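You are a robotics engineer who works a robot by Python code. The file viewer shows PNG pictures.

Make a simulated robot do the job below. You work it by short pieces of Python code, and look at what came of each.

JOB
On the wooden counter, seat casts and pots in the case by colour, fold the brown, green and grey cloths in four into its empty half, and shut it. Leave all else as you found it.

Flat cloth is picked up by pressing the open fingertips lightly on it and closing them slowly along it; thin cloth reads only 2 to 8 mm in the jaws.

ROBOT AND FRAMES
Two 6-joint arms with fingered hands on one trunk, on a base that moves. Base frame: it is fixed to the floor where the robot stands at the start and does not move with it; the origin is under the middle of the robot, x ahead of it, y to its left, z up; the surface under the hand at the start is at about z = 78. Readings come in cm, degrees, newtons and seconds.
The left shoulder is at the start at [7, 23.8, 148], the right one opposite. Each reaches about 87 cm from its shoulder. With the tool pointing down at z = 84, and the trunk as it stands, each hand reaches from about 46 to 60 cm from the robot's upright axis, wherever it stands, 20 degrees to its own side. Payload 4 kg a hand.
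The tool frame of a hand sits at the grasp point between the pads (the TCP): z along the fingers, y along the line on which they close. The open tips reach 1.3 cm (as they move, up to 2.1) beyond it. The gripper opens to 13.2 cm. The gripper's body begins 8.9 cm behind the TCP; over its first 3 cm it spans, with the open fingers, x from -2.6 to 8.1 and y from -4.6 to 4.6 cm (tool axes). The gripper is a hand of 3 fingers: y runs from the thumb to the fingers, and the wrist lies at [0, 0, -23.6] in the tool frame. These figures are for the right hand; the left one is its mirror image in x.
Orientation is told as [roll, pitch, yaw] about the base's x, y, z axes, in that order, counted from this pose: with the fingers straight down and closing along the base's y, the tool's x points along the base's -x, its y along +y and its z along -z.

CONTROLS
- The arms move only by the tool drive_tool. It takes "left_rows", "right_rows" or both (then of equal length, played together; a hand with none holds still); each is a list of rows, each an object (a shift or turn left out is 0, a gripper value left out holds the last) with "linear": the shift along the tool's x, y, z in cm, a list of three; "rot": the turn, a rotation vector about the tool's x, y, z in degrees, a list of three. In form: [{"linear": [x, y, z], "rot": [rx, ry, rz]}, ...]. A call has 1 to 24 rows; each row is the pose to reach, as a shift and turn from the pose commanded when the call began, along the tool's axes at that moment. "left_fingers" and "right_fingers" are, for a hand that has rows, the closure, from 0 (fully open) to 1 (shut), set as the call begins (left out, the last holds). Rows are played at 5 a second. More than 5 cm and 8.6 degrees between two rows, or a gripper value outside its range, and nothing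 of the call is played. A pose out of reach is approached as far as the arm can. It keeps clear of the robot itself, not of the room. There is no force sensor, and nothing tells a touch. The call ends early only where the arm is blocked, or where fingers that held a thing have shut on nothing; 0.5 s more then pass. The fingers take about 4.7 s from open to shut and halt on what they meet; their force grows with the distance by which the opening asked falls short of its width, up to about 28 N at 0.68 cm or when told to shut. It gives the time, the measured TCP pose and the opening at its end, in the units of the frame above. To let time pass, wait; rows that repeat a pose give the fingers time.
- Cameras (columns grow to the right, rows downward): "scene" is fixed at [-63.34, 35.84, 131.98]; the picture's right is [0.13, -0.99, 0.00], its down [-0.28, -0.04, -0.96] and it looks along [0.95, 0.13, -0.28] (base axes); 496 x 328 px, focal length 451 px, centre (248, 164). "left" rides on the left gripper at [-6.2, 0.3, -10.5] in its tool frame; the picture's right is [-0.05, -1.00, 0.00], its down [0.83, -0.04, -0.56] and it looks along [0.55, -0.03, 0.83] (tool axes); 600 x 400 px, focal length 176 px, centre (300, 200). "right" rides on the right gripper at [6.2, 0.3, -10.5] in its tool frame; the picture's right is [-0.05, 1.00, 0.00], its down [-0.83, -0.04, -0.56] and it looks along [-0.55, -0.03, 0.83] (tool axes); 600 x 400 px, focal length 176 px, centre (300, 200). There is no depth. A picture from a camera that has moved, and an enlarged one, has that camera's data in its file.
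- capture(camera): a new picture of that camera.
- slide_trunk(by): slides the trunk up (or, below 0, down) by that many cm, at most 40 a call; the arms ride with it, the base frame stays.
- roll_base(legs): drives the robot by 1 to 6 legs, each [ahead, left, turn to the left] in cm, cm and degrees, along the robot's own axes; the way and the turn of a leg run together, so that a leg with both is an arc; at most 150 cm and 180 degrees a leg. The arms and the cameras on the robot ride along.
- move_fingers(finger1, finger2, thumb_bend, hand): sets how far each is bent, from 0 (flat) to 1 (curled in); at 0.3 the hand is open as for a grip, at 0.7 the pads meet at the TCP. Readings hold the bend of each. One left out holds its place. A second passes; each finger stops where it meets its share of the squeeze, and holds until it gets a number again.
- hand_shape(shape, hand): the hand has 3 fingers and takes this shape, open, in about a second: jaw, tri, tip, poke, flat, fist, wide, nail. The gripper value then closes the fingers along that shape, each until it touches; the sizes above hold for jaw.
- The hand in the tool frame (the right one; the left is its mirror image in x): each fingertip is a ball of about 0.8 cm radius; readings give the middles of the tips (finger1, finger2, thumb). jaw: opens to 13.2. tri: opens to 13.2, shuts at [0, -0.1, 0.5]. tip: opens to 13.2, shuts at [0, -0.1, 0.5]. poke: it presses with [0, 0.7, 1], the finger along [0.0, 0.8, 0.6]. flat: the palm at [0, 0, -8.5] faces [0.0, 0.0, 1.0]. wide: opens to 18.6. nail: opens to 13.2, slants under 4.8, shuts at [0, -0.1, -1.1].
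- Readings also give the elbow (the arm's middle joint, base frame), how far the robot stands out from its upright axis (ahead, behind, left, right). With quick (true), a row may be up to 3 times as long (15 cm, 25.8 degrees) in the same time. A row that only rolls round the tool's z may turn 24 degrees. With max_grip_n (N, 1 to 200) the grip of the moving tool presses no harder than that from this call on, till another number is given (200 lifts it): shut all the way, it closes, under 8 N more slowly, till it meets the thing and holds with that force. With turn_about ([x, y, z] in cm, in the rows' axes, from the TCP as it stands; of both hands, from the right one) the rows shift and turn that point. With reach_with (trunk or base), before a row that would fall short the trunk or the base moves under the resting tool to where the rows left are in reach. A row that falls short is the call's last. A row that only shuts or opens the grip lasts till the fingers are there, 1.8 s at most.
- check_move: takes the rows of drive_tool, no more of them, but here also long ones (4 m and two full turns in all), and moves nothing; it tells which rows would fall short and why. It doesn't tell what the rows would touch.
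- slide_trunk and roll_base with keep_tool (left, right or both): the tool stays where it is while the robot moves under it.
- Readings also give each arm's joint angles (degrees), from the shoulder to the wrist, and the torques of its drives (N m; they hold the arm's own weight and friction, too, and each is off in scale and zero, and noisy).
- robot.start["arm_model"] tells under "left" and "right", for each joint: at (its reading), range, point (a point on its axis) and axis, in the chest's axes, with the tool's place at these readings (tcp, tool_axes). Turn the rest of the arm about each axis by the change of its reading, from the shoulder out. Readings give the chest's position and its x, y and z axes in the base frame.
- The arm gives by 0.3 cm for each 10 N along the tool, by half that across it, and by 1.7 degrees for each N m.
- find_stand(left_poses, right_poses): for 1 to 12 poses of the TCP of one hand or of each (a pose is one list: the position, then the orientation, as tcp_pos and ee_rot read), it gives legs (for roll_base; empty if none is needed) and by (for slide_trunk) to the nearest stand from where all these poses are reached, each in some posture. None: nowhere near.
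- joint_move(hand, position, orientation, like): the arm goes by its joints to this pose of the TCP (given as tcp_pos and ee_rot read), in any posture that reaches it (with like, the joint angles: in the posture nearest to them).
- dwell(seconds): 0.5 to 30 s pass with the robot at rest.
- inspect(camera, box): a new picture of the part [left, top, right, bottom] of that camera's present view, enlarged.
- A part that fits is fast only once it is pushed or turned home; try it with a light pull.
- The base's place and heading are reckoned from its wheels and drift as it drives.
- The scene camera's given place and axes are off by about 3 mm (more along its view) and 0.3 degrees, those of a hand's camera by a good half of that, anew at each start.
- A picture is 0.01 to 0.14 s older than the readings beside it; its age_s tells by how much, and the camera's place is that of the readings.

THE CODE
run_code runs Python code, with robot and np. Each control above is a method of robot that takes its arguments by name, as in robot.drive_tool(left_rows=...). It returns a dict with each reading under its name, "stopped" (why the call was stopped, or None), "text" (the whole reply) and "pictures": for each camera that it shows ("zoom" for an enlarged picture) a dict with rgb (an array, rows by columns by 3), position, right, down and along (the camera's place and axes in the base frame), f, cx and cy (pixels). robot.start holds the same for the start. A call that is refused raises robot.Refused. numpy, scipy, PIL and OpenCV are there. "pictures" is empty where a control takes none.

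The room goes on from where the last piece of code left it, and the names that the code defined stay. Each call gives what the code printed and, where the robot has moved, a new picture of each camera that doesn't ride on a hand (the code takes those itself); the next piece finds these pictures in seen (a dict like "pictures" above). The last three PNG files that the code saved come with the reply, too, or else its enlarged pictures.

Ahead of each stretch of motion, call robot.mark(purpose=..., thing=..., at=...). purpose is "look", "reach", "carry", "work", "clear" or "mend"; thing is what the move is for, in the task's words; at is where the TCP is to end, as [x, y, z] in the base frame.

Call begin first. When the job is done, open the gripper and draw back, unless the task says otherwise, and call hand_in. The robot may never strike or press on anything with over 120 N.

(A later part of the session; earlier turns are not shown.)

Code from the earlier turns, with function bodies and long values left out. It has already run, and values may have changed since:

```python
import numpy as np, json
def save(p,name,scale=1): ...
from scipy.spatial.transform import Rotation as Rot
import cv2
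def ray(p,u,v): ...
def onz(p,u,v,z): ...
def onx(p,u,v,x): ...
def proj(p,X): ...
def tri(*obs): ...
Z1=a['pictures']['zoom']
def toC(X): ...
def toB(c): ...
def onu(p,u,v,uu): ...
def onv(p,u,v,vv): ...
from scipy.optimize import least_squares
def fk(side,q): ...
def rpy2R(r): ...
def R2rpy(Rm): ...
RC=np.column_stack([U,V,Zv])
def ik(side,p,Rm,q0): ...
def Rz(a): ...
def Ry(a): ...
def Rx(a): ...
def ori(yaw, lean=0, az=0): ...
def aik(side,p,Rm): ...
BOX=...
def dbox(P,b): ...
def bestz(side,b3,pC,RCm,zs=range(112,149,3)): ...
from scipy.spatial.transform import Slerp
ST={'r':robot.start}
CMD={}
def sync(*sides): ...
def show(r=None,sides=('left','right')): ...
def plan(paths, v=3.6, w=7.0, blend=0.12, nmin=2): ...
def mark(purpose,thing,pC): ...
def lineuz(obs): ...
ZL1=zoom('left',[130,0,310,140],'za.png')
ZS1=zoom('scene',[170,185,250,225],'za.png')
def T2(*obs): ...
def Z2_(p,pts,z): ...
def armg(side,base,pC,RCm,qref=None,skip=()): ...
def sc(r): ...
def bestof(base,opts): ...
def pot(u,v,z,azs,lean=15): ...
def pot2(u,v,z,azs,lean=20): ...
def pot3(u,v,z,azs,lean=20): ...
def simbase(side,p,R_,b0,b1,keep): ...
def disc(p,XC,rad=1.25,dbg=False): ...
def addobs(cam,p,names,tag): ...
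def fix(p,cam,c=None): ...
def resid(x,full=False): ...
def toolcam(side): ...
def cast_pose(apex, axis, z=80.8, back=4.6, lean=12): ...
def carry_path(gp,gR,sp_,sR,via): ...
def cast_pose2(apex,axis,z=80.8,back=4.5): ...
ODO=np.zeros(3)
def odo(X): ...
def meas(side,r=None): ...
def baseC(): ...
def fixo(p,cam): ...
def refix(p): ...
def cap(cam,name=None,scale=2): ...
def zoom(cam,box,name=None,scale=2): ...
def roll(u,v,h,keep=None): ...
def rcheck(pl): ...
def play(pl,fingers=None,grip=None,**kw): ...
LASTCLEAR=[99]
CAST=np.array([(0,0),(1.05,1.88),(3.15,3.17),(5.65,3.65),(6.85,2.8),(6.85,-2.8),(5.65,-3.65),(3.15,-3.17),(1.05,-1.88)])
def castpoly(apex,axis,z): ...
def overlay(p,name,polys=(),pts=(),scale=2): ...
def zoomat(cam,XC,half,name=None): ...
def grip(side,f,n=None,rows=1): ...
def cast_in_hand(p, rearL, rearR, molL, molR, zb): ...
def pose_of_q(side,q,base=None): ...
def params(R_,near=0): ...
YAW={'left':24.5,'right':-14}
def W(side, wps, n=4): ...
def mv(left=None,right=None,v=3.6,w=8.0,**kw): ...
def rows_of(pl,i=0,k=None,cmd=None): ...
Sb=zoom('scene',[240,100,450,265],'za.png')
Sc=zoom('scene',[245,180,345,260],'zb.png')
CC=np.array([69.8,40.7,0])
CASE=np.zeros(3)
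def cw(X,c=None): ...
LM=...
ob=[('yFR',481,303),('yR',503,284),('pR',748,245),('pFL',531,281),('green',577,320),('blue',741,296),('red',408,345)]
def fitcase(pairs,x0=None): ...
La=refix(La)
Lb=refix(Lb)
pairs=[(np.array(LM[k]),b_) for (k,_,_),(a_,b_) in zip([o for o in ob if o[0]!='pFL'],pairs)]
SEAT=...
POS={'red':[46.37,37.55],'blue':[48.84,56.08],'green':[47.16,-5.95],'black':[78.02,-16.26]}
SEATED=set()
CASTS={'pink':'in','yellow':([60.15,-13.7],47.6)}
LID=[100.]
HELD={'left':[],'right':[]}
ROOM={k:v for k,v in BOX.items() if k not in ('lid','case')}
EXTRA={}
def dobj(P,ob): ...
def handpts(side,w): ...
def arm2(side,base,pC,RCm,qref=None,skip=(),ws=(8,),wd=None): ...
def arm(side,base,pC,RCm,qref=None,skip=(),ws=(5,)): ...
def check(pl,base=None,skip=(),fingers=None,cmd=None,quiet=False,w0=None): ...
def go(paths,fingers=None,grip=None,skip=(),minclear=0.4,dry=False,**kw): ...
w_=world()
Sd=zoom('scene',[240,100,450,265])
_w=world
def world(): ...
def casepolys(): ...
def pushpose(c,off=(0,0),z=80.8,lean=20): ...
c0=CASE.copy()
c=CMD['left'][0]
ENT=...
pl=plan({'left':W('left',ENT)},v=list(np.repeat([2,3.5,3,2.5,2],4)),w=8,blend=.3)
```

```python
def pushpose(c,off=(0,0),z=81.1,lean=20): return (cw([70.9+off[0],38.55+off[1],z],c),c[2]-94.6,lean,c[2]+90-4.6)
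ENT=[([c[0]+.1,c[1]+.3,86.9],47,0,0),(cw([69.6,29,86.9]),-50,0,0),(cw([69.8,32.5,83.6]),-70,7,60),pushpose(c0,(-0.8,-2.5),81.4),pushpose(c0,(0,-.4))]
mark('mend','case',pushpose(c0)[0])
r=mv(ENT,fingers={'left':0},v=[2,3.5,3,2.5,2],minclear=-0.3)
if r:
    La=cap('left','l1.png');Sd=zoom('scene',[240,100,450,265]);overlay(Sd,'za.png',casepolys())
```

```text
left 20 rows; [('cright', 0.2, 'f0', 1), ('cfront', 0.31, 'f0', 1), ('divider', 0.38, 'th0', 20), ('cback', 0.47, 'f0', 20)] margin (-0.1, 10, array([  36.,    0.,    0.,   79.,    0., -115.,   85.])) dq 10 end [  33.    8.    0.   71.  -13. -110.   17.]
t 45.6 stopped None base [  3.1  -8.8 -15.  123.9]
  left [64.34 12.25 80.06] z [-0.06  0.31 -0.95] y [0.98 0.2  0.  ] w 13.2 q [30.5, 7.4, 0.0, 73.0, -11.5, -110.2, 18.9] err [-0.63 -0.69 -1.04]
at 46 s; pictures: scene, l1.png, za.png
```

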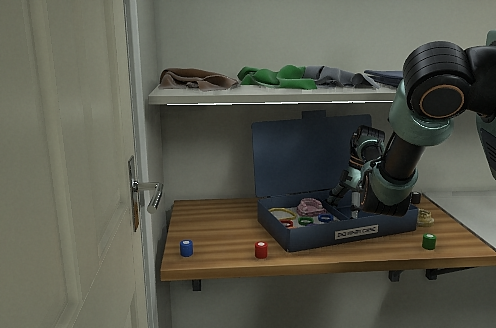

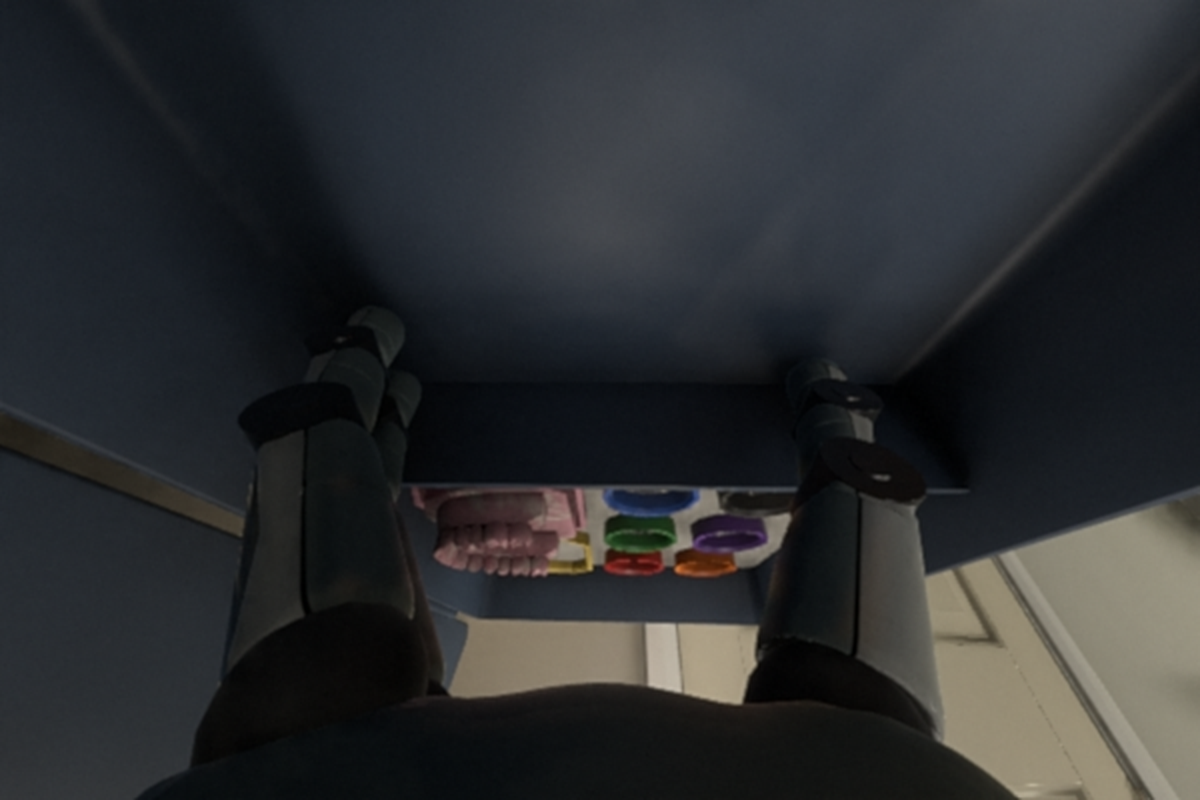

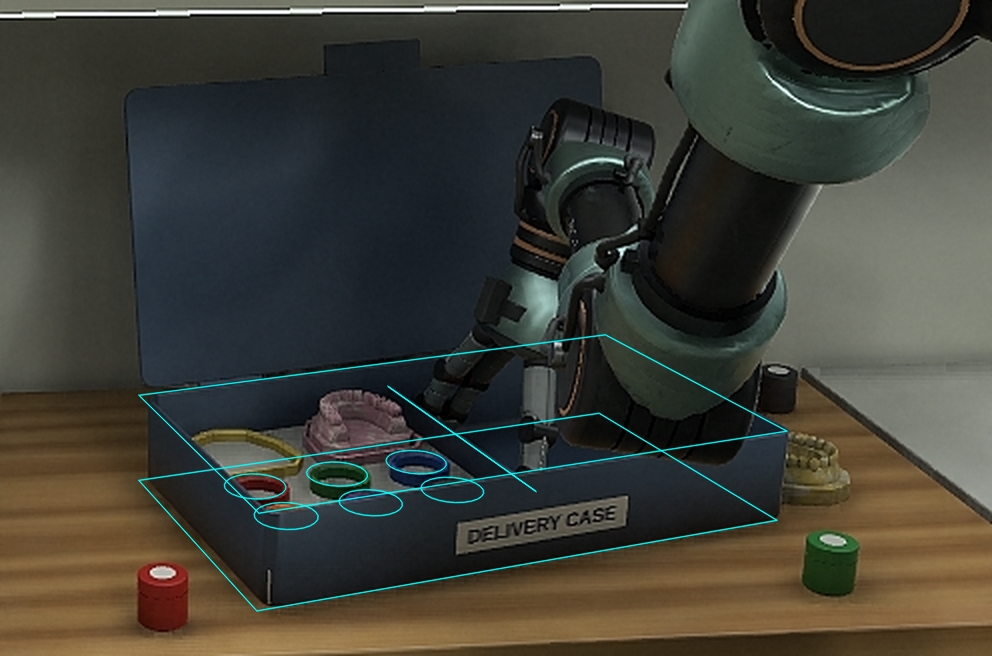

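```python
sync();YAW['left']=params(CMD['left'][1],-80)[0]
print('divider top',Z2_(La,[(430,486),(700,488),(965,490)],83),'model',cw([[76,40.3,83],[59,40.3,83]]))
cg=np.array([-.3,-.3,0])
ck=lambda k:c0+(cg-c0)*np.array([min(1,k*1.25),k,min(1,k*1.25)])
mark('mend','case',pushpose(cg)[0])
SK=('divider','cback','insert','cast_pink','cleft','lid','cfront','cfloor')
r=mv([pushpose(ck(0),(0,-.2)),pushpose(ck(.2)),pushpose(ck(.45))],v=[1.2,1.8,2.0],skip=SK)
if r:
    CASE[:]=ck(.45);La=cap('left','l1.png');Sd=zoom('scene',[200,100,410,265]);overlay(Sd,'za.png',casepolys())
```

```text
divider top [[69.28 15.63 83.  ]
 [60.76 13.21 83.  ]
 [52.84 10.97 83.  ]] model [[69.36 16.32 83.  ]
 [52.91 12.01 83.  ]]
left 9 rows; [('counter', 0.65, 'f0', 1)] margin (4.8, 2, array([  32.,    9.,    0.,   71.,  -12., -110.,   16.])) dq 2 end [  33.   22.    0.   66.   -2. -102.    4.]
t 47.8 stopped None base [  3.   -8.9 -15.  123.9]
  left [68.05 23.97 81.09] z [-0.02  0.34 -0.94] y [ 1.    0.05 -0.  ] w 13.15 q [33.1, 21.2, 0.0, 65.9, -2.0, -103.0, 5.0] err [-0.05 -0.52 -0.01]
at 49 s; pictures: scene, l1.png, za.png
```

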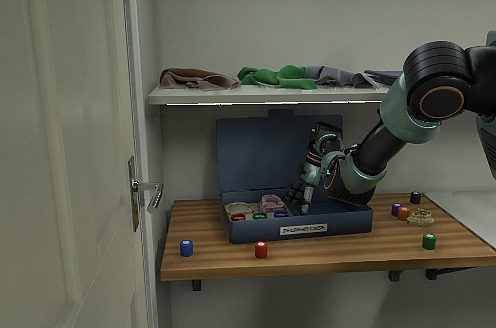

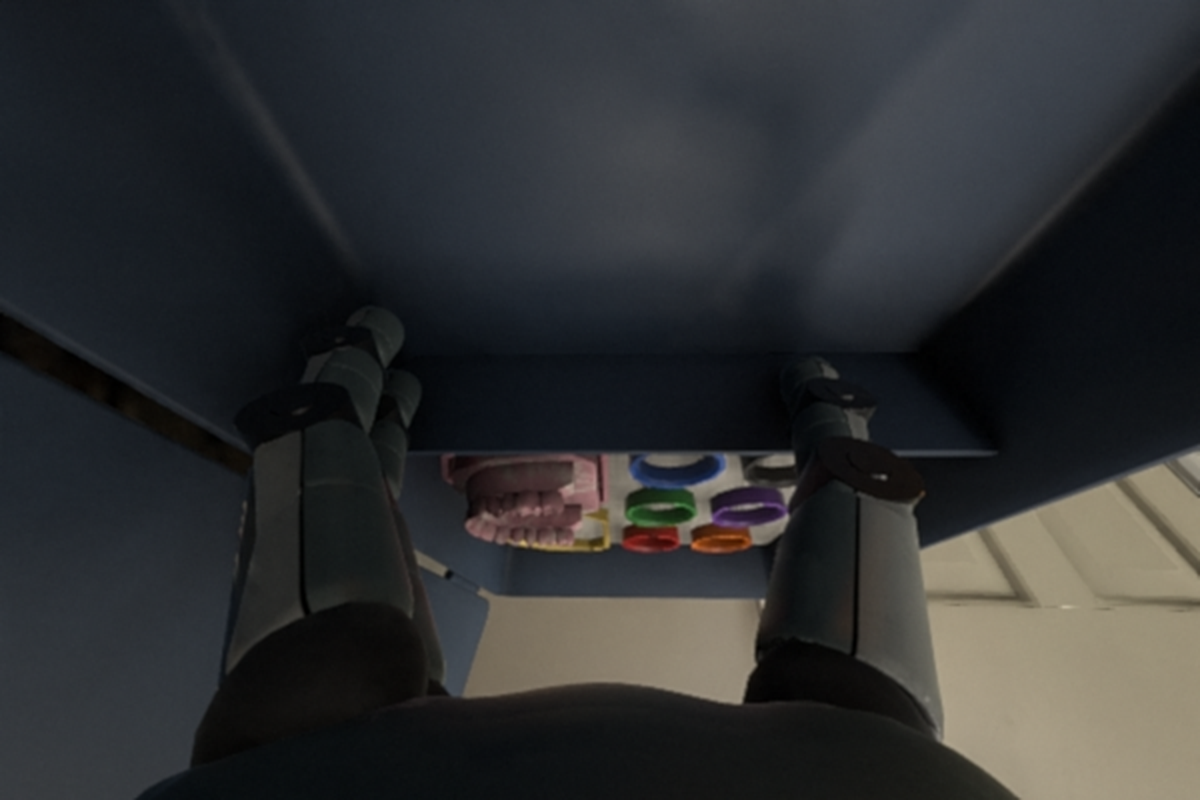

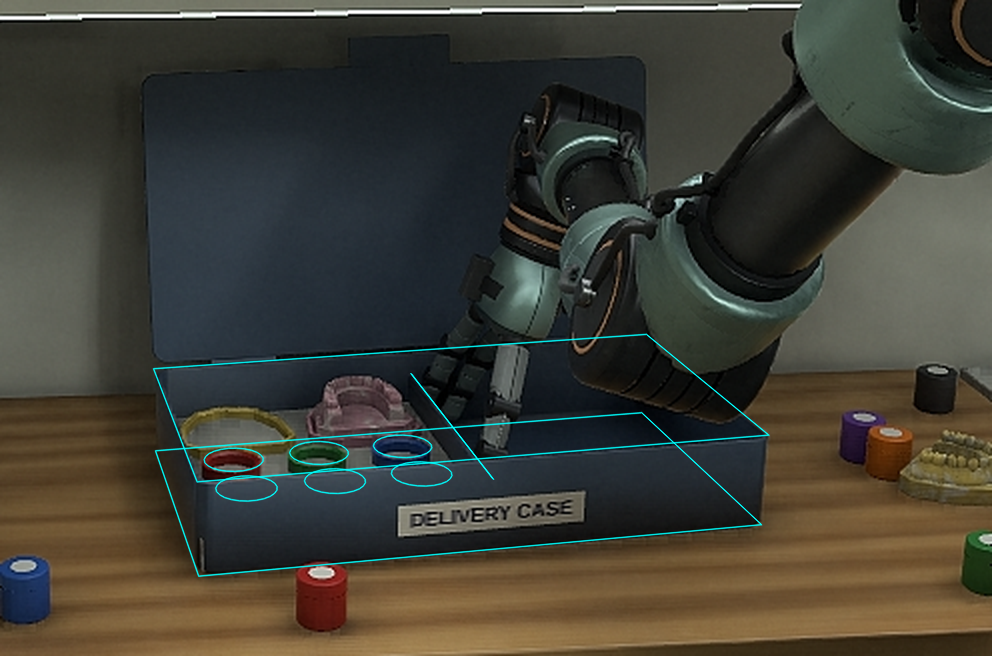

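```python
r=mv([pushpose(ck(.8)),pushpose(cg,(0,.2))],v=[2.0,1.8],skip=SK)
if r:
    CASE[:]=cg;La=cap('left','l1.png');Sd=zoom('scene',[165,175,325,245]);overlay(Sd,'za.png',casepolys());Se=zoom('scene',[380,185,460,260],'zb.png')
```

```text
left 9 rows; [('counter', 1.42, 'f0', 1)] margin (13.6, 1, array([  33.,   22.,    0.,   65.,   -1., -101.,    3.])) dq 4 end [ 39.  34.   0.  46.   6. -87. -12.]
t 51.2 stopped None base [  3.1  -8.9 -15.  123.9]
  left [70.79 37.92 81.04] z [ 0.02  0.33 -0.94] y [ 1.   -0.08 -0.  ] w 13.2 q [39.1, 34.1, 0.0, 47.3, 6.9, -87.6, -11.8] err [ 0.19 -0.53 -0.06]
at 53 s; pictures: scene, l1.png, za.png, zb.png
```

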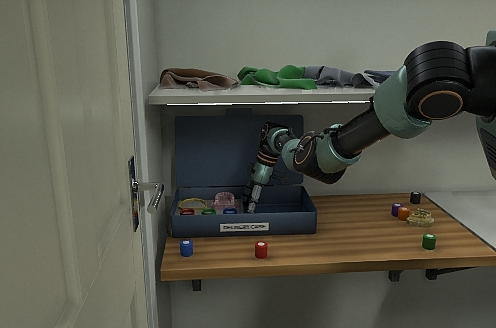

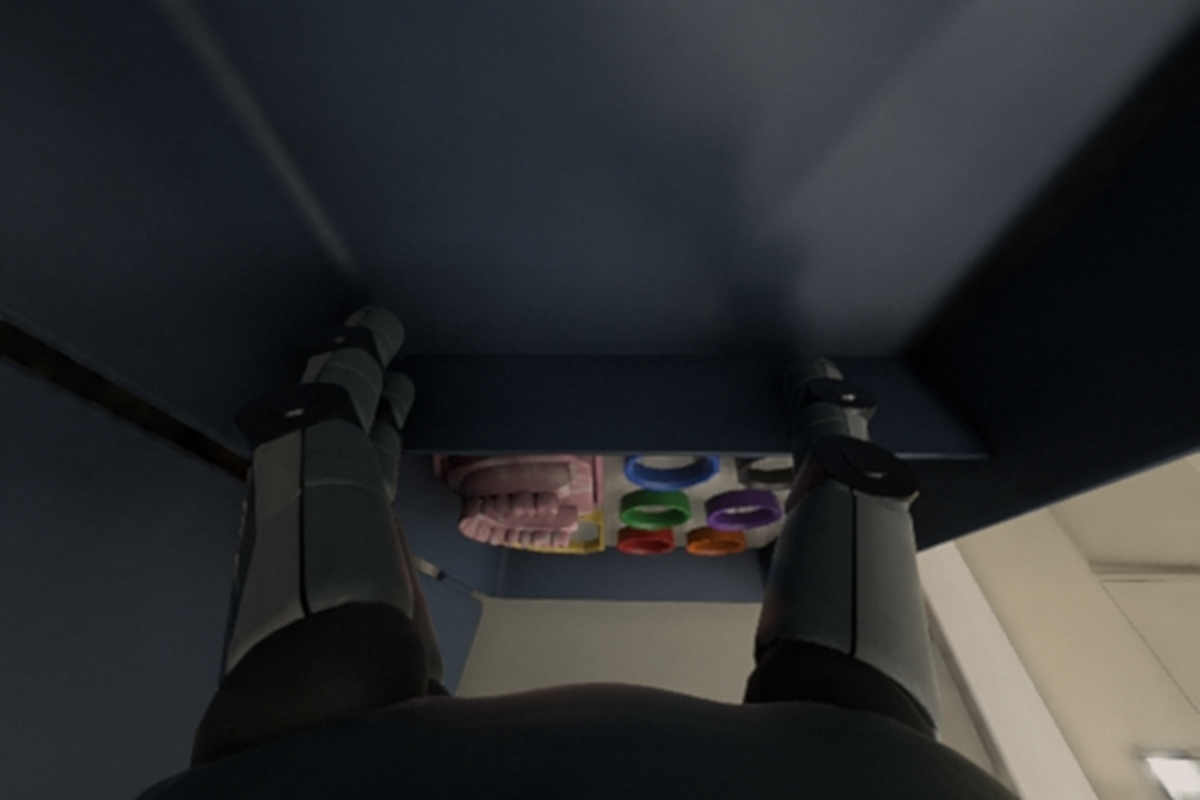

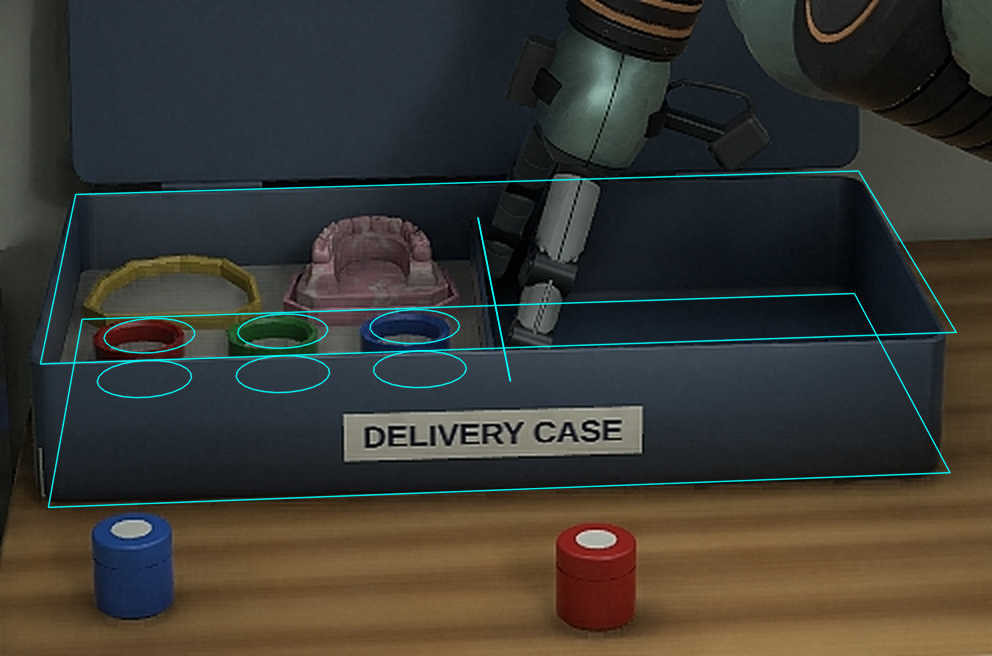

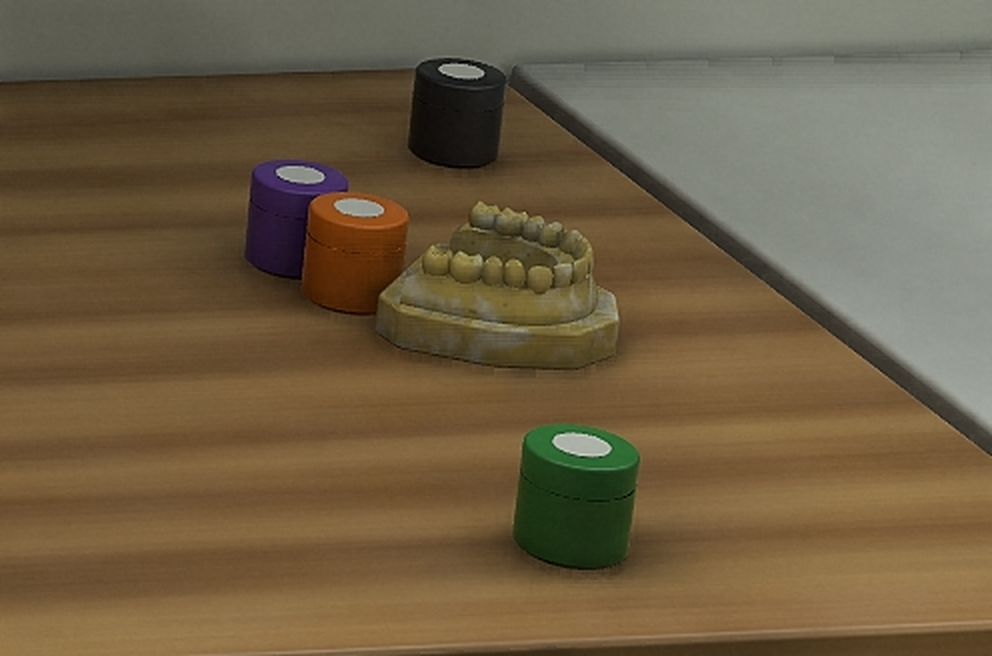

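```python
HUE={'red':(0,8,.55),'orange':(24,9,.72),'green':(128,25,.4),'blue':(218,14,.62),'purple':(272,20,.4),'yellow':(48,7,.55)}
def cmask(p,n):
    hsv=cv2.cvtColor(cv2.GaussianBlur(p['rgb'].astype(np.float32)/255,(0,0),.6),cv2.COLOR_RGB2HSV);h,dh,s=HUE[n]
    return (np.abs((hsv[...,0]-h+180)%360-180)<dh)&(hsv[...,1]>s)&(hsv[...,2]>.05)
def projN(p,XC):
    d=(np.array(XC)@RC.T)-p['position'];a_=d@p['along'];return np.stack([p['cx']+p['f']*(d@p['right'])/a_,p['cy']+p['f']*(d@p['down'])/a_],1),a_
YR=np.array([(71.26,58.39),(72.72,59.53),(76.07,59.06),(78.7,57.65),(79.48,55.25),(78.7,52.85),(76.07,51.44),(72.72,50.97),(71.26,52.11)])
RR=[2.2]
def ringpts(n):
    if n=='yellow': return np.array([[u,v,z] for u,v in YR for z in (80.88,81.56)])
    return np.array([[SEAT[n][0]+RR[0]*np.cos(a_),SEAT[n][1]+RR[0]*np.sin(a_),z] for a_ in np.arange(12)*np.pi/6 for z in (80.88,81.88)])
def sdist(hull,P):
    A=hull;B=np.roll(hull,-1,0);E=B-A;N=np.stack([E[:,1],-E[:,0]],1);N/=np.linalg.norm(N,axis=1)[:,None]+1e-9
    if ((hull.mean(0)-A)*N).sum(1).mean()>0: N=-N
    return (P@N.T-(A*N).sum(1)).max(1)
from scipy.spatial import ConvexHull
def ringfit(p,names,c0=None,name=None,fixyaw=False):
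    c0=np.array(CASE if c0 is None else c0,float);data=[];H,W_=p['rgb'].shape[:2]
    for n in names:
        uv,dep=projN(p,cw(ringpts(n),c0))
        if dep.min()<1: continue
        sc_=p['f']/dep.mean();m=cmask(p,n).astype(np.uint8)
        roi=np.zeros_like(m);cv2.fillConvexPoly(roi,cv2.convexHull(np.clip(uv,-5000,5000).astype(np.int32)),1);k=int(sc_*1.3)*2+1
        m*=cv2.dilate(roi,cv2.getStructuringElement(cv2.MORPH_ELLIPSE,(k,k)));m=cv2.morphologyEx(m,cv2.MORPH_OPEN,np.ones((2,2)),anchor=(0,0)) if False else m
        nl,lab,st,_=cv2.connectedComponentsWithStats(m)
        keep=[i for i in range(1,nl) if st[i,4]>.15*sc_**2]
        if not keep: continue
        m=np.isin(lab,keep).astype(np.uint8);P=np.concatenate([c_[:,0] for c_ in cv2.findContours(m,cv2.RETR_EXTERNAL,cv2.CHAIN_APPROX_NONE)[0]]).astype(float)
        hl=cv2.convexHull(P.astype(np.float32))[:,0]
        if len(hl)<3: continue
        P=P[(sdist(hl.astype(float),P)>-1.5)&(P[:,0]>1)&(P[:,1]>1)&(P[:,0]<W_-2)&(P[:,1]<H-2)]+.5
        if len(P)>8: data.append((n,P[::max(1,len(P)//80)],sc_))
    def f(c):
        r=[]
        for n,P,sc_ in data:
            uv,_=projN(p,cw(ringpts(n),c));r.append((sdist(uv[ConvexHull(uv).vertices],P)+.5)/sc_)
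        return np.r_[np.concatenate(r),(c[2]-c0[2])*(5 if fixyaw else .01)]
    x=c0
    for fs in (.3,.1,.04): s_=least_squares(f,x,loss='cauchy',f_scale=fs,x_scale=[1,1,5]);x=s_.x
    print('ringfit',x,[d[0] for d in data],'med res',np.median(s_.fun).round(3),'inl',(np.abs(s_.fun)<.08).mean().round(2))
    if name:
        overlay(p,name,[cw(ringpts(n)[k::2],x) for n in names for k in (0,1)])
    return x
print('test ZL1');ringfit(ZL1,['red','green','blue','orange','purple','yellow'],[0,0,0],'za.png')
print('test ZS1');ringfit(ZS1,['red','green','blue','yellow'],[0,0,0])
Sf=zoom('scene',[170,185,250,225]);x=ringfit(Sf,['red','green','blue','yellow'],[-.5,0,0],'zb.png')
print('front bottom',Z2_(Sd,[(100,504),(500,494),(900,479)],78),'orig',Z2_(Z1,[(100,496),(500,480),(900,463)],78))
Lf=zoom('left',[270,215,420,290]);ringfit(Lf,['red','green','blue','orange','purple'],x,'zc.png')
```

```text
test ZL1
ringfit [ 0.03 -0.05  0.19] ['red', 'green', 'blue', 'orange', 'purple', 'yellow'] med res -0.092 inl 0.45
test ZS1
ringfit [-0.32  0.07 -0.21] ['red', 'green', 'blue', 'yellow'] med res -0.086 inl 0.49
ringfit [-1.    0.19 -1.52] ['red', 'green', 'blue', 'yellow'] med res -0.073 inl 0.49
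front bottom [[58.19 58.06 78.  ]
 [57.65 40.57 78.  ]
 [57.61 22.75 78.  ]] orig [[58.99 58.11 78.  ]
 [59.06 40.47 78.  ]
 [59.24 22.4  78.  ]]
ringfit [-0.4  -0.54 -0.75] ['red', 'green', 'blue', 'orange', 'purple'] med res -0.033 inl 0.6
at 53 s; pictures: za.png, zb.png, zc.png
```

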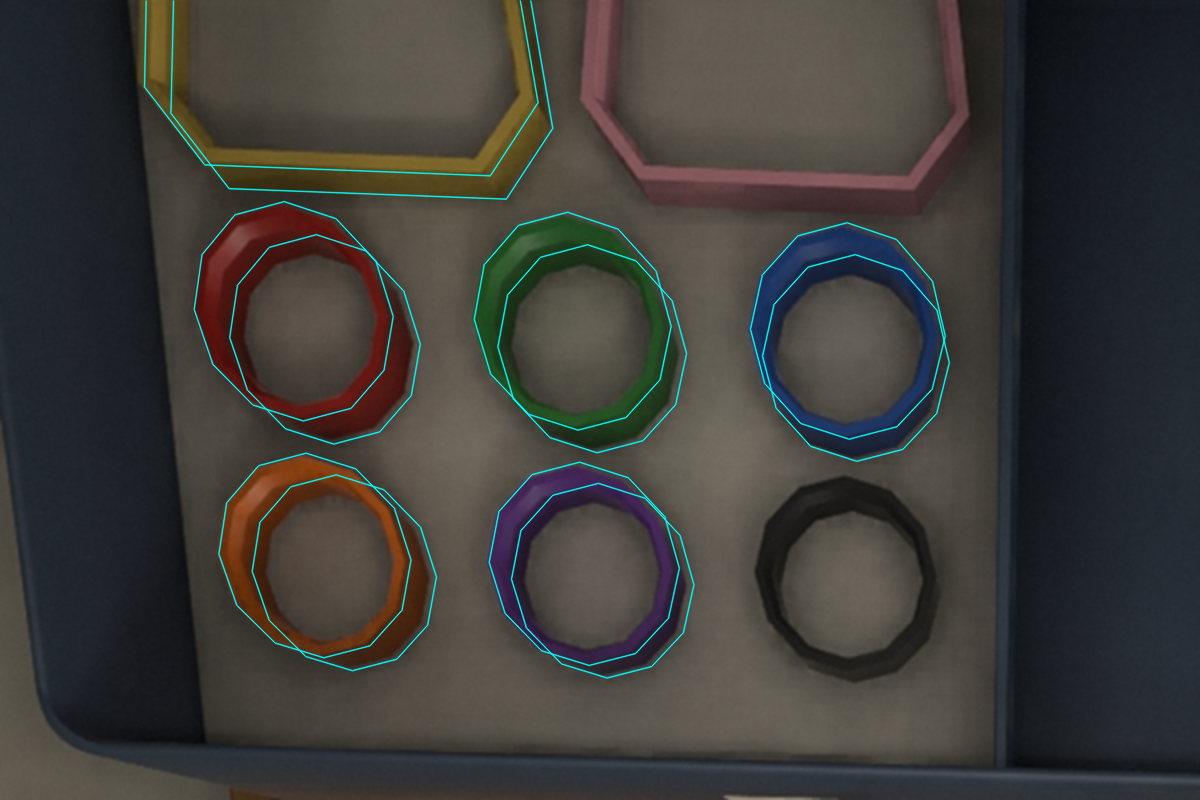

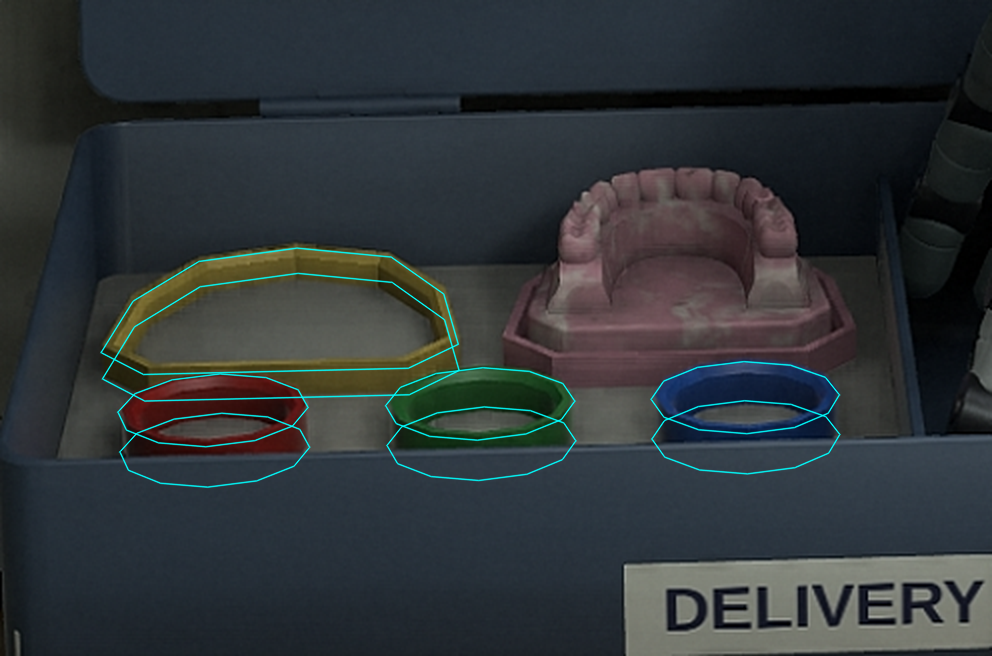

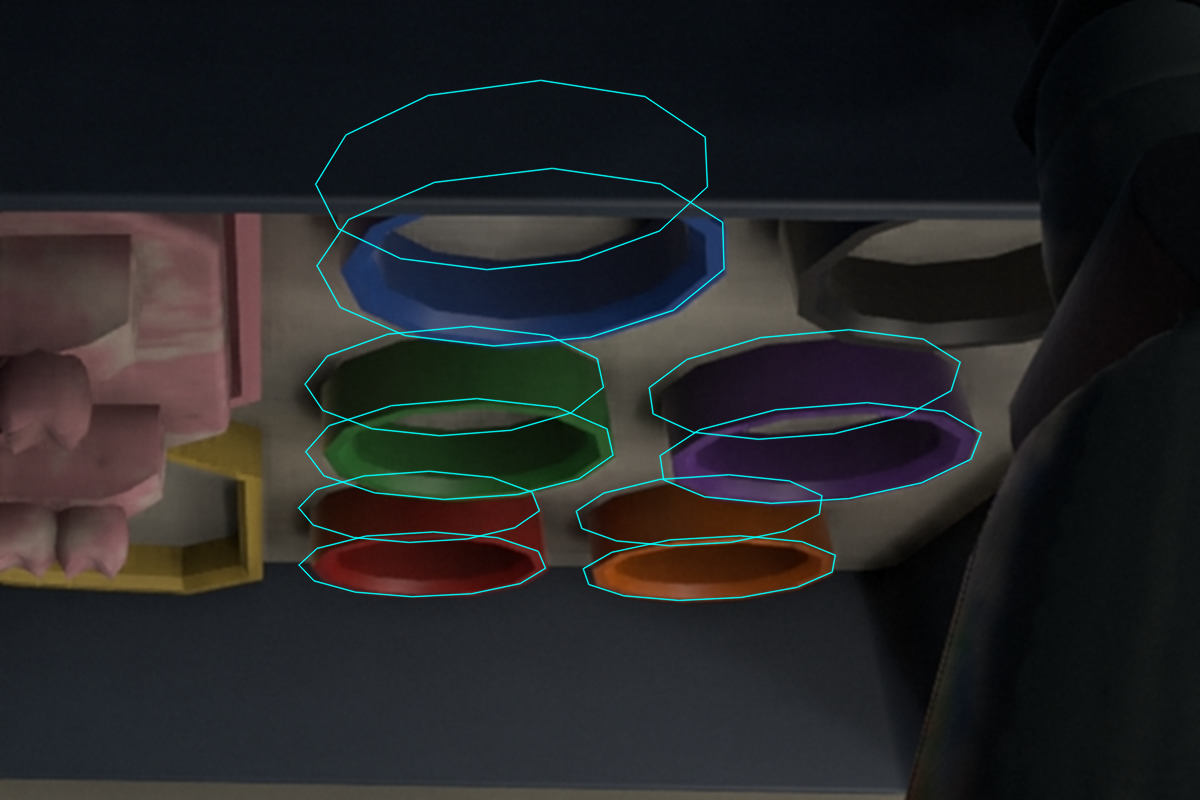

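```python
RR[0]=2.1;CASE[:]=[-0.9,-0.2,-1.1]
for n in ('purple','orange','green','black'):
    d=disc(Se,[*POS[n],81.32]);print(n,toC(onz(Se,*d[0],81.32)),POS[n])
c=CMD['left'][0];YAW['left']=-94.6
gy,gyR=cast_pose2([60.15,-13.7],47.6,z=80.85,back=3.9)
mark('reach','yellow cast',gy)
P_=[(c+[-1.2,-2.2,.6],-94,18,85),([68.5,32,86.9],-60,5,30),([68,24,88.3],-5,22,0),([67,12,88.3],10,22,5),([64.5,-3,86.2],35,5,20),(gy+[0,0,4.3],47.6,0,0)]
r=mv(P_,fingers={'left':0.36},v=[2,3,3.5,3.5,3.5,3.5],skip=(('divider','f0'),('divider','th0'),('cback','f0')))
if r:
    Lb=zoomat('left',gy-[0,0,1],7)
    overlay(Lb,'l1.png',[castpoly([60.15,-13.7],47.6,78),castpoly([60.15,-13.7],47.6,79.2)],[[62.18,-8.07,81.2],[65.78,-11.36,81.2]]);La=cap('left','l2.png')
    for n in ('purple','orange','black'):
        d=disc(La,[*POS[n],81.32]);print(n,toC(onz(La,*d[0],81.32)))
    Sf=zoom('scene',[170,185,250,225]);x=ringfit(Sf,['red','green','blue','yellow'],CASE,'zb.png')
```

```text
purple [68.52 -6.23 81.32] [np.float64(68.57586841606881), np.float64(-6.3141230283377485)]
orange [65.44 -7.   81.32] [np.float64(65.27659615755672), np.float64(-6.8655628284331405)]
green [47.17 -5.97 81.32] [47.16, -5.95]
black [ 77.96 -16.23  81.32] [78.02, -16.26]
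left 25 rows; [('insert', 0.75, 'f0', 1), ('shelf', 0.76, 'wrist', 10), ('divider', 1.07, 'f1', 1), ('cback', 1.1, 'f1', 1)] margin (2.1, 25, array([  36.,  -13.,    0.,   74.,  -11., -110.,  157.])) dq 10 end [  36.  -13.    0.   74.  -11. -110.  157.]
t 59.0 stopped None base [  3.1  -8.9 -15.  123.9]
  left [ 62.81 -10.85  85.12] z [-0. -0. -1.] y [-0.74  0.67  0.  ] w 8.4 q [36.2, -13.5, 0.0, 73.9, -11.4, -110.5, 156.6] err [ 0.03 -0.03 -0.03]
purple [68.57 -6.34 81.32]
orange [65.49 -7.12 81.32]
black [ 78.05 -16.27  81.32]
ringfit [-0.87  0.21 -1.31] ['red', 'green', 'blue', 'yellow'] med res -0.052 inl 0.57
at 59 s; pictures: scene, l1.png, l2.png, zb.png
```

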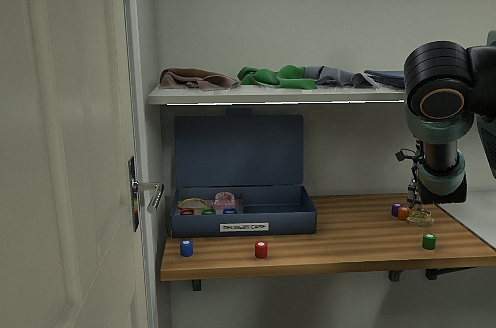

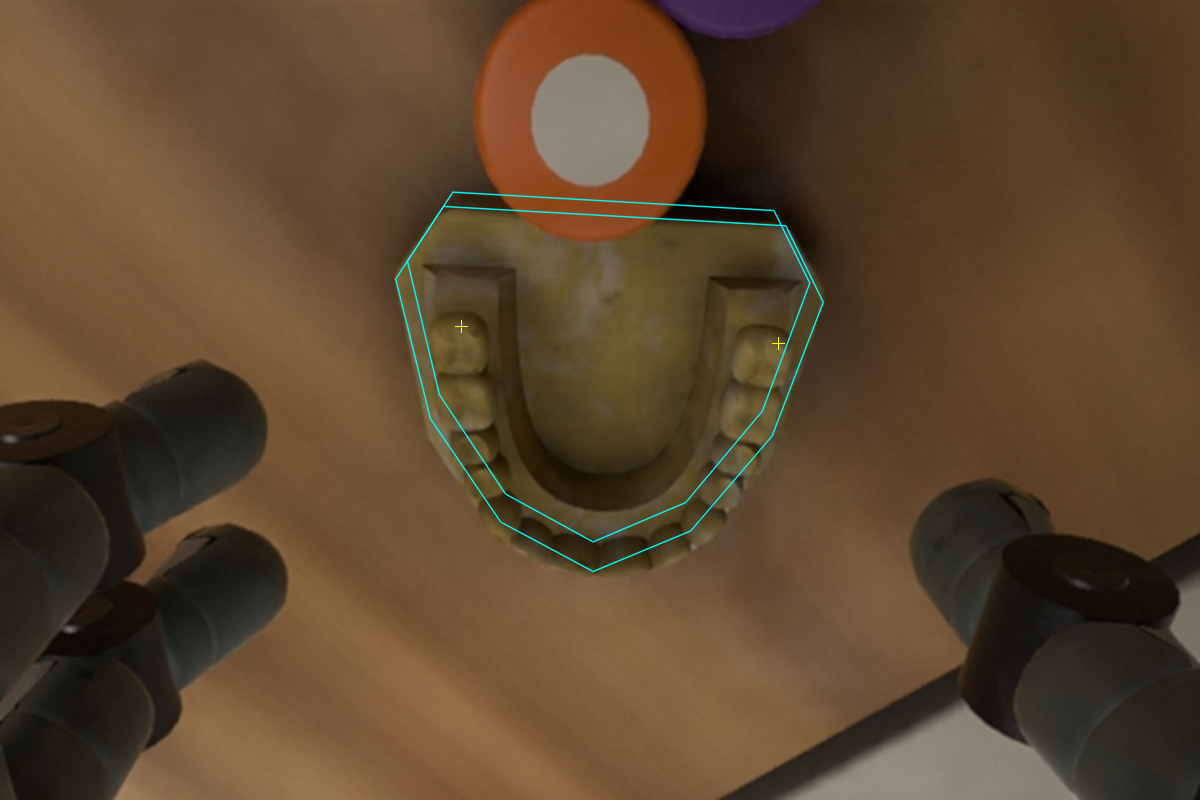

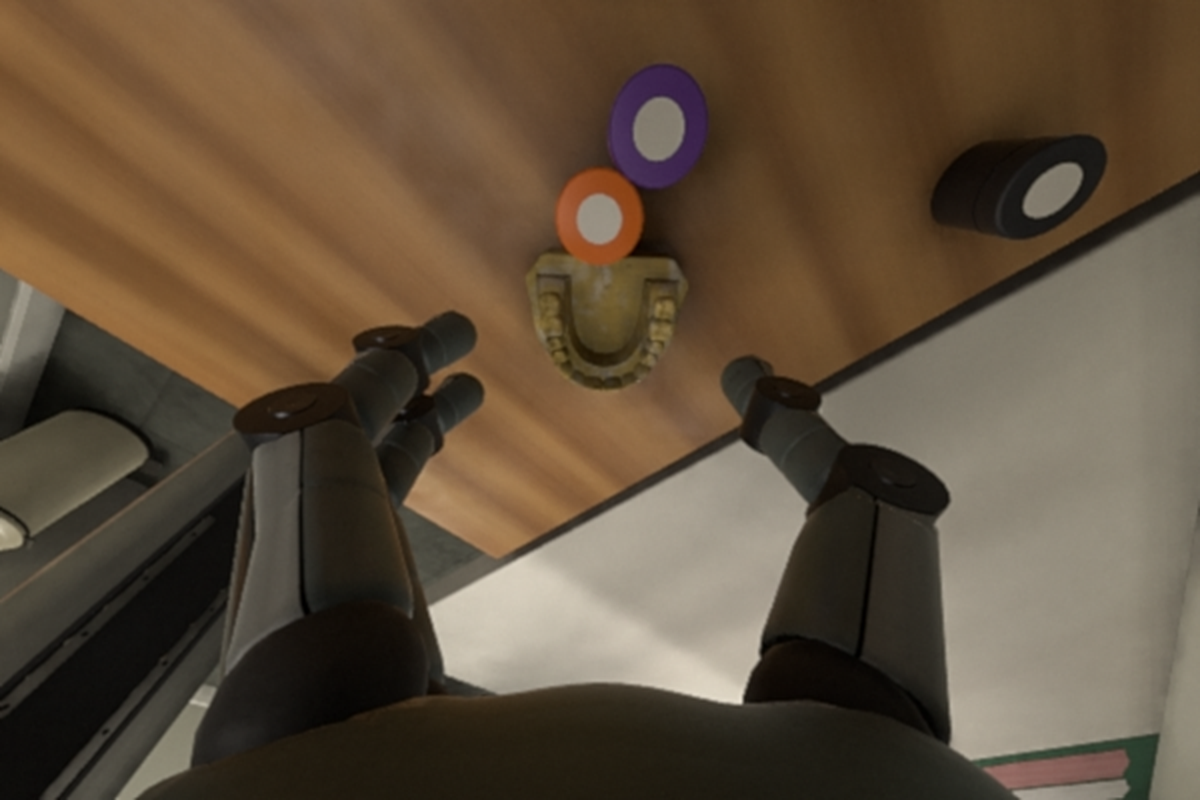

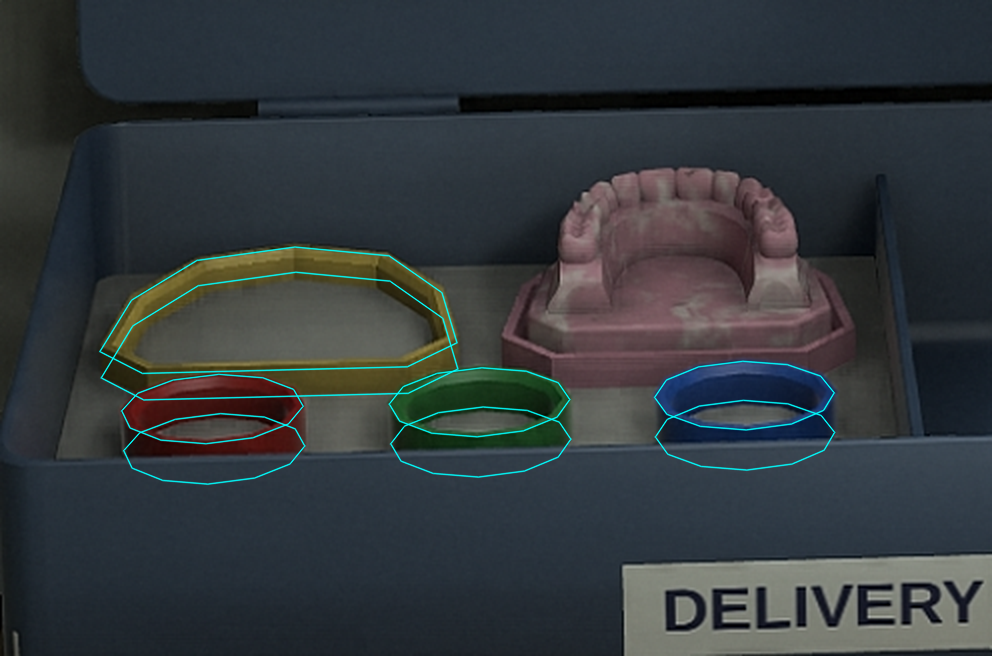

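```python
CASE[:]=[-0.7,0.15,-1.2];POS['orange']=[65.47,-7.07];POS['purple']=[68.55,-6.3]
mv([(gy,47.6,0,0)],v=2.0,skip=('cast_yellow',))
sy=cw([78.85-3.9,55.25,83.75])
mark('carry','yellow cast',sy)
grip('left',1,16)
Lc=zoomat('left',gy-[0,0,1],6,'l1.png')
CASTS['yellow']=None
HELD['left']=[([3.9-a_,b_,2.5],.35) for a_,b_ in CAST]
r=mv([(gy+[-.3,-.3,3.8],47,0,0),([61,0,86.5],-70,14,0),([61,9,90],-190,35,-10)],v=[2.2,3.5,3.5],w=8,skip=(('counter','held'),('pot_orange','held')),dry=True)
b0=baseC()
for o in simbase('left',[61,9,90],ori(-190,35,-10),b0,(14,5,-5,124),False): print(o)
for p,y,l,a_ in [(sy+[-.5,-9,5.2],-181,30,0),(sy+[-.3,-1,4.8],-181,26,0),(sy+[0,0,2.3],-181.2,0,0),(sy,-181.2,0,0)]: print(p,arm('left',(14,5,-5,124),p,ori(y,l,a_),ws=(5,)))
```

```text
left 4 rows; [('counter', 1.55, 'f0', 4)] margin (2.2, 1, array([  36.,  -13.,    0.,   73.,  -11., -110.,  157.])) dq 2 end [  34.  -13.    0.   69.  -11. -104.  157.]
t 60.3 stopped None base [  3.1  -8.9 -15.  123.9]
  left [ 62.83 -10.86  80.76] z [-0. -0. -1.] y [-0.74  0.67  0.  ] w 8.4 q [34.4, -12.7, 0.0, 69.0, -10.7, -103.8, 157.3] err [ 0.05 -0.04 -0.09]
t 62.7 left w 5.22 tips [[-1.25, 3.38, 0.52], [1.16, 3.01, 0.5], [-0.02, -3.65, 0.44]] pos [ 62.81 -10.84  80.78]
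left 33 rows; [('led', 1.22, 'wrist', 24), ('shelf', 1.62, 'wrist', 24), ('pot_orange', 2.17, 'f0', 1), ('counter', 2.2, 'f0', 1)] margin (0.7, 4, array([  34.,  -13.,    0.,   77.,  -12., -110.,  145.])) dq 10 end [  1.  26.   0. 124.  19. -88. -71.]
(array([61.,  9., 90.]), (array([  1.,  26.,   0., 124.,  19., -88., -71.]), 19.9, 1.77, ('led', 'wrist')))
(array([62.5, 13.8, 90. ]), (array([  1.,  26.,   0., 124.,  19., -88., -71.]), 19.9, 1.62, ('led', 'wrist')))
(array([64. , 18.6, 90. ]), (array([  1.,  26.,   0., 124.,  19., -88., -71.]), 19.9, 1.19, ('cright', 'held')))
(array([65.4, 23.3, 90. ]), (array([  1.,  26.,   0., 124.,  19., -88., -71.]), 19.9, 1.22, ('cright', 'held')))
(array([66.7, 28. , 90. ]), (array([  1.,  26.,   0., 124.,  19., -88., -71.]), 19.9, 1.61, ('led', 'wrist')))
(array([67.9, 32.7, 90.1]), (array([  1.,  26.,   0., 124.,  19., -88., -71.]), 19.9, 1.84, ('led', 'wrist')))
[74.05 46.29 88.95] (array([ 10.,  46.,   0.,  99.,  42., -76., -79.]), 38.6, -0.42, ('handle', 'elbow'))
[74.25 54.29 88.55] (array([ 13.,  53.,   0.,  85.,  51., -75., -90.]), 40.4, -2.43, ('handle', 'elbow'))
[74.55 55.29 86.05] (array([  44.,   35.,    0.,   49.,   25.,  -99., -109.]), 16.2, 0.5, ('cback', 'held'))
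[74.55 55.29 83.75] (array([  44.,   35.,    0.,   46.,   24.,  -95., -109.]), 19.7, -1.0, ('insert', 'held'))
at 63 s; pictures: scene, l1.png
```

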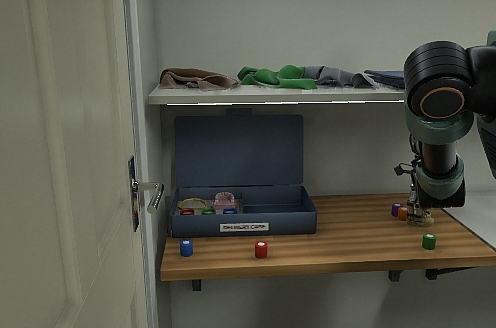

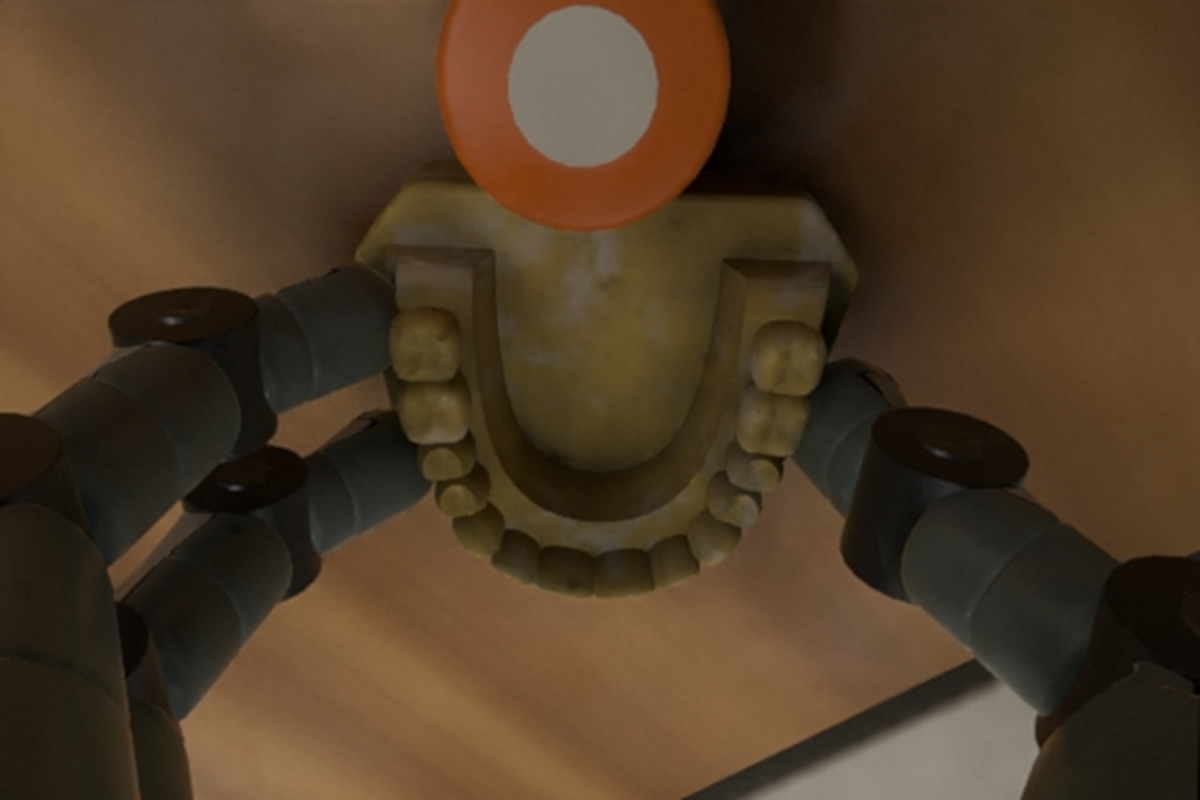

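```python
res=[];wd=world()
for bu in (12,15,18):
 for bv in (-3,1,5):
  for h in (-10,-5,0,5):
   for az in (0,25,50):
    b=(bu,bv,h,124);m=9;why=None
    for p,y,l,a_ in [(sy+[-.8,-9,5.6],-181,30,az),(sy+[-.6,-4,5.4],-181,28,az),(sy+[-.3,-1,4.8],-181,22,az),(sy+[-.1,-.3,3.5],-181,10,az),(sy+[0,0,2.3],-181.2,0,0)]:
        r_=arm2('left',b,p,ori(y,l,a_),ws=(5.2,),wd=wd)
        if r_ is None: m=-9;break
        for n,(d,part) in r_[2].items():
            dd=d if n in('handle','lwall') and part in('elbow','upper','fore') else d*3+1
            if dd<m: m=dd;why=(n,part,d)
        if r_[1]/2<m: m=r_[1]/2;why='joint'
    res.append((round(m,1),b,az,why))
res.sort(key=lambda x:-x[0])
for r_ in res[:14]: print(r_)
```

```text
(2.5, (12, 5, -10, 124), 50, ('cback', 'held', 0.49))
(2.5, (15, 5, -5, 124), 50, ('cback', 'held', 0.49))
(2.5, (15, 5, 0, 124), 25, ('cback', 'held', 0.5))
(2.5, (15, 5, 0, 124), 50, ('cback', 'held', 0.49))
(2.5, (18, 1, -5, 124), 50, ('cback', 'held', 0.49))
(2.5, (18, 1, 0, 124), 25, ('cback', 'held', 0.5))
(2.5, (18, 1, 0, 124), 50, ('cback', 'held', 0.49))
(2.5, (18, 5, 0, 124), 50, ('cback', 'held', 0.49))
(2.5, (18, 5, 5, 124), 25, ('cback', 'held', 0.5))
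(2.5, (18, 5, 5, 124), 50, ('cback', 'held', 0.49))
(2.4, (15, 1, -10, 124), 50, ('handle', 'elbow', 2.37))
(1.9, (15, 1, -5, 124), 50, ('led', 'elbow', 0.31))
(1.9, (18, 5, 5, 124), 0, ('handle', 'elbow', 1.93))
(1.7, (15, 1, -5, 124), 25, ('handle', 'elbow', 1.72))
at 63 s; pictures: none, as the robot has not moved
```

```python
def simroll(target,sides=('left','right'),keep=(),skip=(),poses=None):
    b0=baseC();wd=world();ok=99
    for s in sides:
        p,R_=(poses or CMD)[s];worst={};q=np.array(ST['r'][s+'_joint angles']) if not poses else None;mg=99
        for k in np.linspace(0,1,13):
            b=np.array(b0)+(np.array(target)-np.array(b0))*k
            if s in keep: pp,RR=p,R_
            else: dR=Rz(b[2]-b0[2]);pp=dR@(np.array(p,float)-[b0[0],b0[1],b0[3]])+[b[0],b[1],b[3]];RR=dR@R_
            r_=arm2(s,b,pp,RR,q,skip,(ST['r'][s+'_gripper_width'],),wd)
            if r_ is None: print(s,'unreachable',k);ok=-99;continue
            q=r_[0];mg=min(mg,r_[1])
            for n,(d,part) in r_[2].items():
                if d<worst.get(n,(99,))[0]: worst[n]=(d,part,round(k,2))
        ws_=sorted(worst.items(),key=lambda x:x[1][0]);print('base move',s,[(n,)+x for n,x in ws_[:3]],'margin',mg,'end',pp);ok=min(ok,ws_[0][1][0])
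    return ok
def sroll(u,v,h,keep=None,minclear=.8,skip=()):
    k=('left','right') if keep=='both' else (keep,)
    if simroll((u,v,h,baseC()[3]),keep=k,skip=skip)<minclear: print('NOT RUN');return None
    h0=baseC()[2];r=roll(u,v,h,keep)
    for s in YAW: YAW[s]=params(CMD[s][1],YAW[s]+(0 if s in k else h-h0))[0]
    show();return None if r['stopped'] else r
r=mv([(gy+[-.3,-.3,3.8],47,0,0),([61,0,86.5],-70,14,0),([62,9,90.4],-193,37,0)],v=[2.2,3.5,3.5],w=8,skip=(('counter','held'),('pot_orange','held')))
if r and not r['stopped']: r=sroll(15,5,-3)
if r:
    La=cap('left','l1.png');ringfit(La,['red','green','blue','orange','purple','yellow'],CASE,'l2.png')
    mv([(sy+[-1.5,-10,6.3],-181,36,35),(sy+[-.6,-3.5,5.9],-181,31,45),(sy+[-.3,-.6,4.6],-181,20,45),(sy+[0,-.2,2.3],-181.2,0,0)],v=[3.2,3,2,2],dry=True)
```

```text
left 34 rows; [('led', 1.2, 'wrist', 24), ('shelf', 1.6, 'wrist', 24), ('pot_orange', 2.17, 'f0', 1), ('counter', 2.19, 'f0', 1)] margin (0.7, 4, array([  34.,  -13.,    0.,   77.,  -12., -110.,  145.])) dq 10 end [  3.  18.   0. 123.   6. -91. -81.]
t 70.5 stopped None base [  3.   -8.8 -15.  123.9]
  left [62.06  9.07 90.32] z [ 0.6 -0.  -0.8] y [-0.18 -0.97 -0.14] w 5.22 q [3.0, 17.4, 0.0, 123.7, 5.7, -90.9, -81.6] err [ 0.06  0.07 -0.08]
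base move left [('cright', 1.33, 'held', np.float64(0.58)), ('led', 1.71, 'wrist', np.float64(0.17)), ('shelf', 2.11, 'wrist', np.float64(0.08))] margin 20.6 end [68.97 34.66 90.4 ]
base move right [('shelf', 8.46, 'wrist', np.float64(1.0)), ('led', 8.5, 'wrist', np.float64(1.0)), ('bracket', 9.18, 'palm', np.float64(1.0))] margin 8.2 end [ 60.93 -27.54  91.14]
t 72.6 stopped None base [ 14.9   4.9  -2.9 123.9]
  left [68.92 34.68 90.34] z [ 0.59  0.13 -0.8 ] y [ 0.03 -0.99 -0.14] w 5.22 q [3.0, 17.4, 0.0, 123.7, 5.7, -90.9, -81.4] err [0. 0. 0.]
  right [ 60.93 -27.63  91.13] z [ 0.82 -0.04 -0.58] y [0.05 1.   0.  ] w 13.2 q [-22.6, 33.8, 0.0, 136.1, 8.2, -56.8, -61.3] err [0. 0. 0.]
ringfit [-0.9  -0.36 -0.92] ['red', 'green', 'blue', 'orange', 'purple', 'yellow'] med res -0.073 inl 0.5
left 11 rows; [('cback', 0.4, 'held', 10), ('lid', 0.71, 'held', 9), ('shelf', 0.78, 'wrist', 9), ('cast_pink', 0.98, 'held', 6)] margin (15.2, 11, array([  42.,   33.,    0.,   55.,   24., -100., -107.])) dq 14 end [  45.   33.    0.   51.   23. -100. -109.]
at 73 s; pictures: scene, l1.png, l2.png
```

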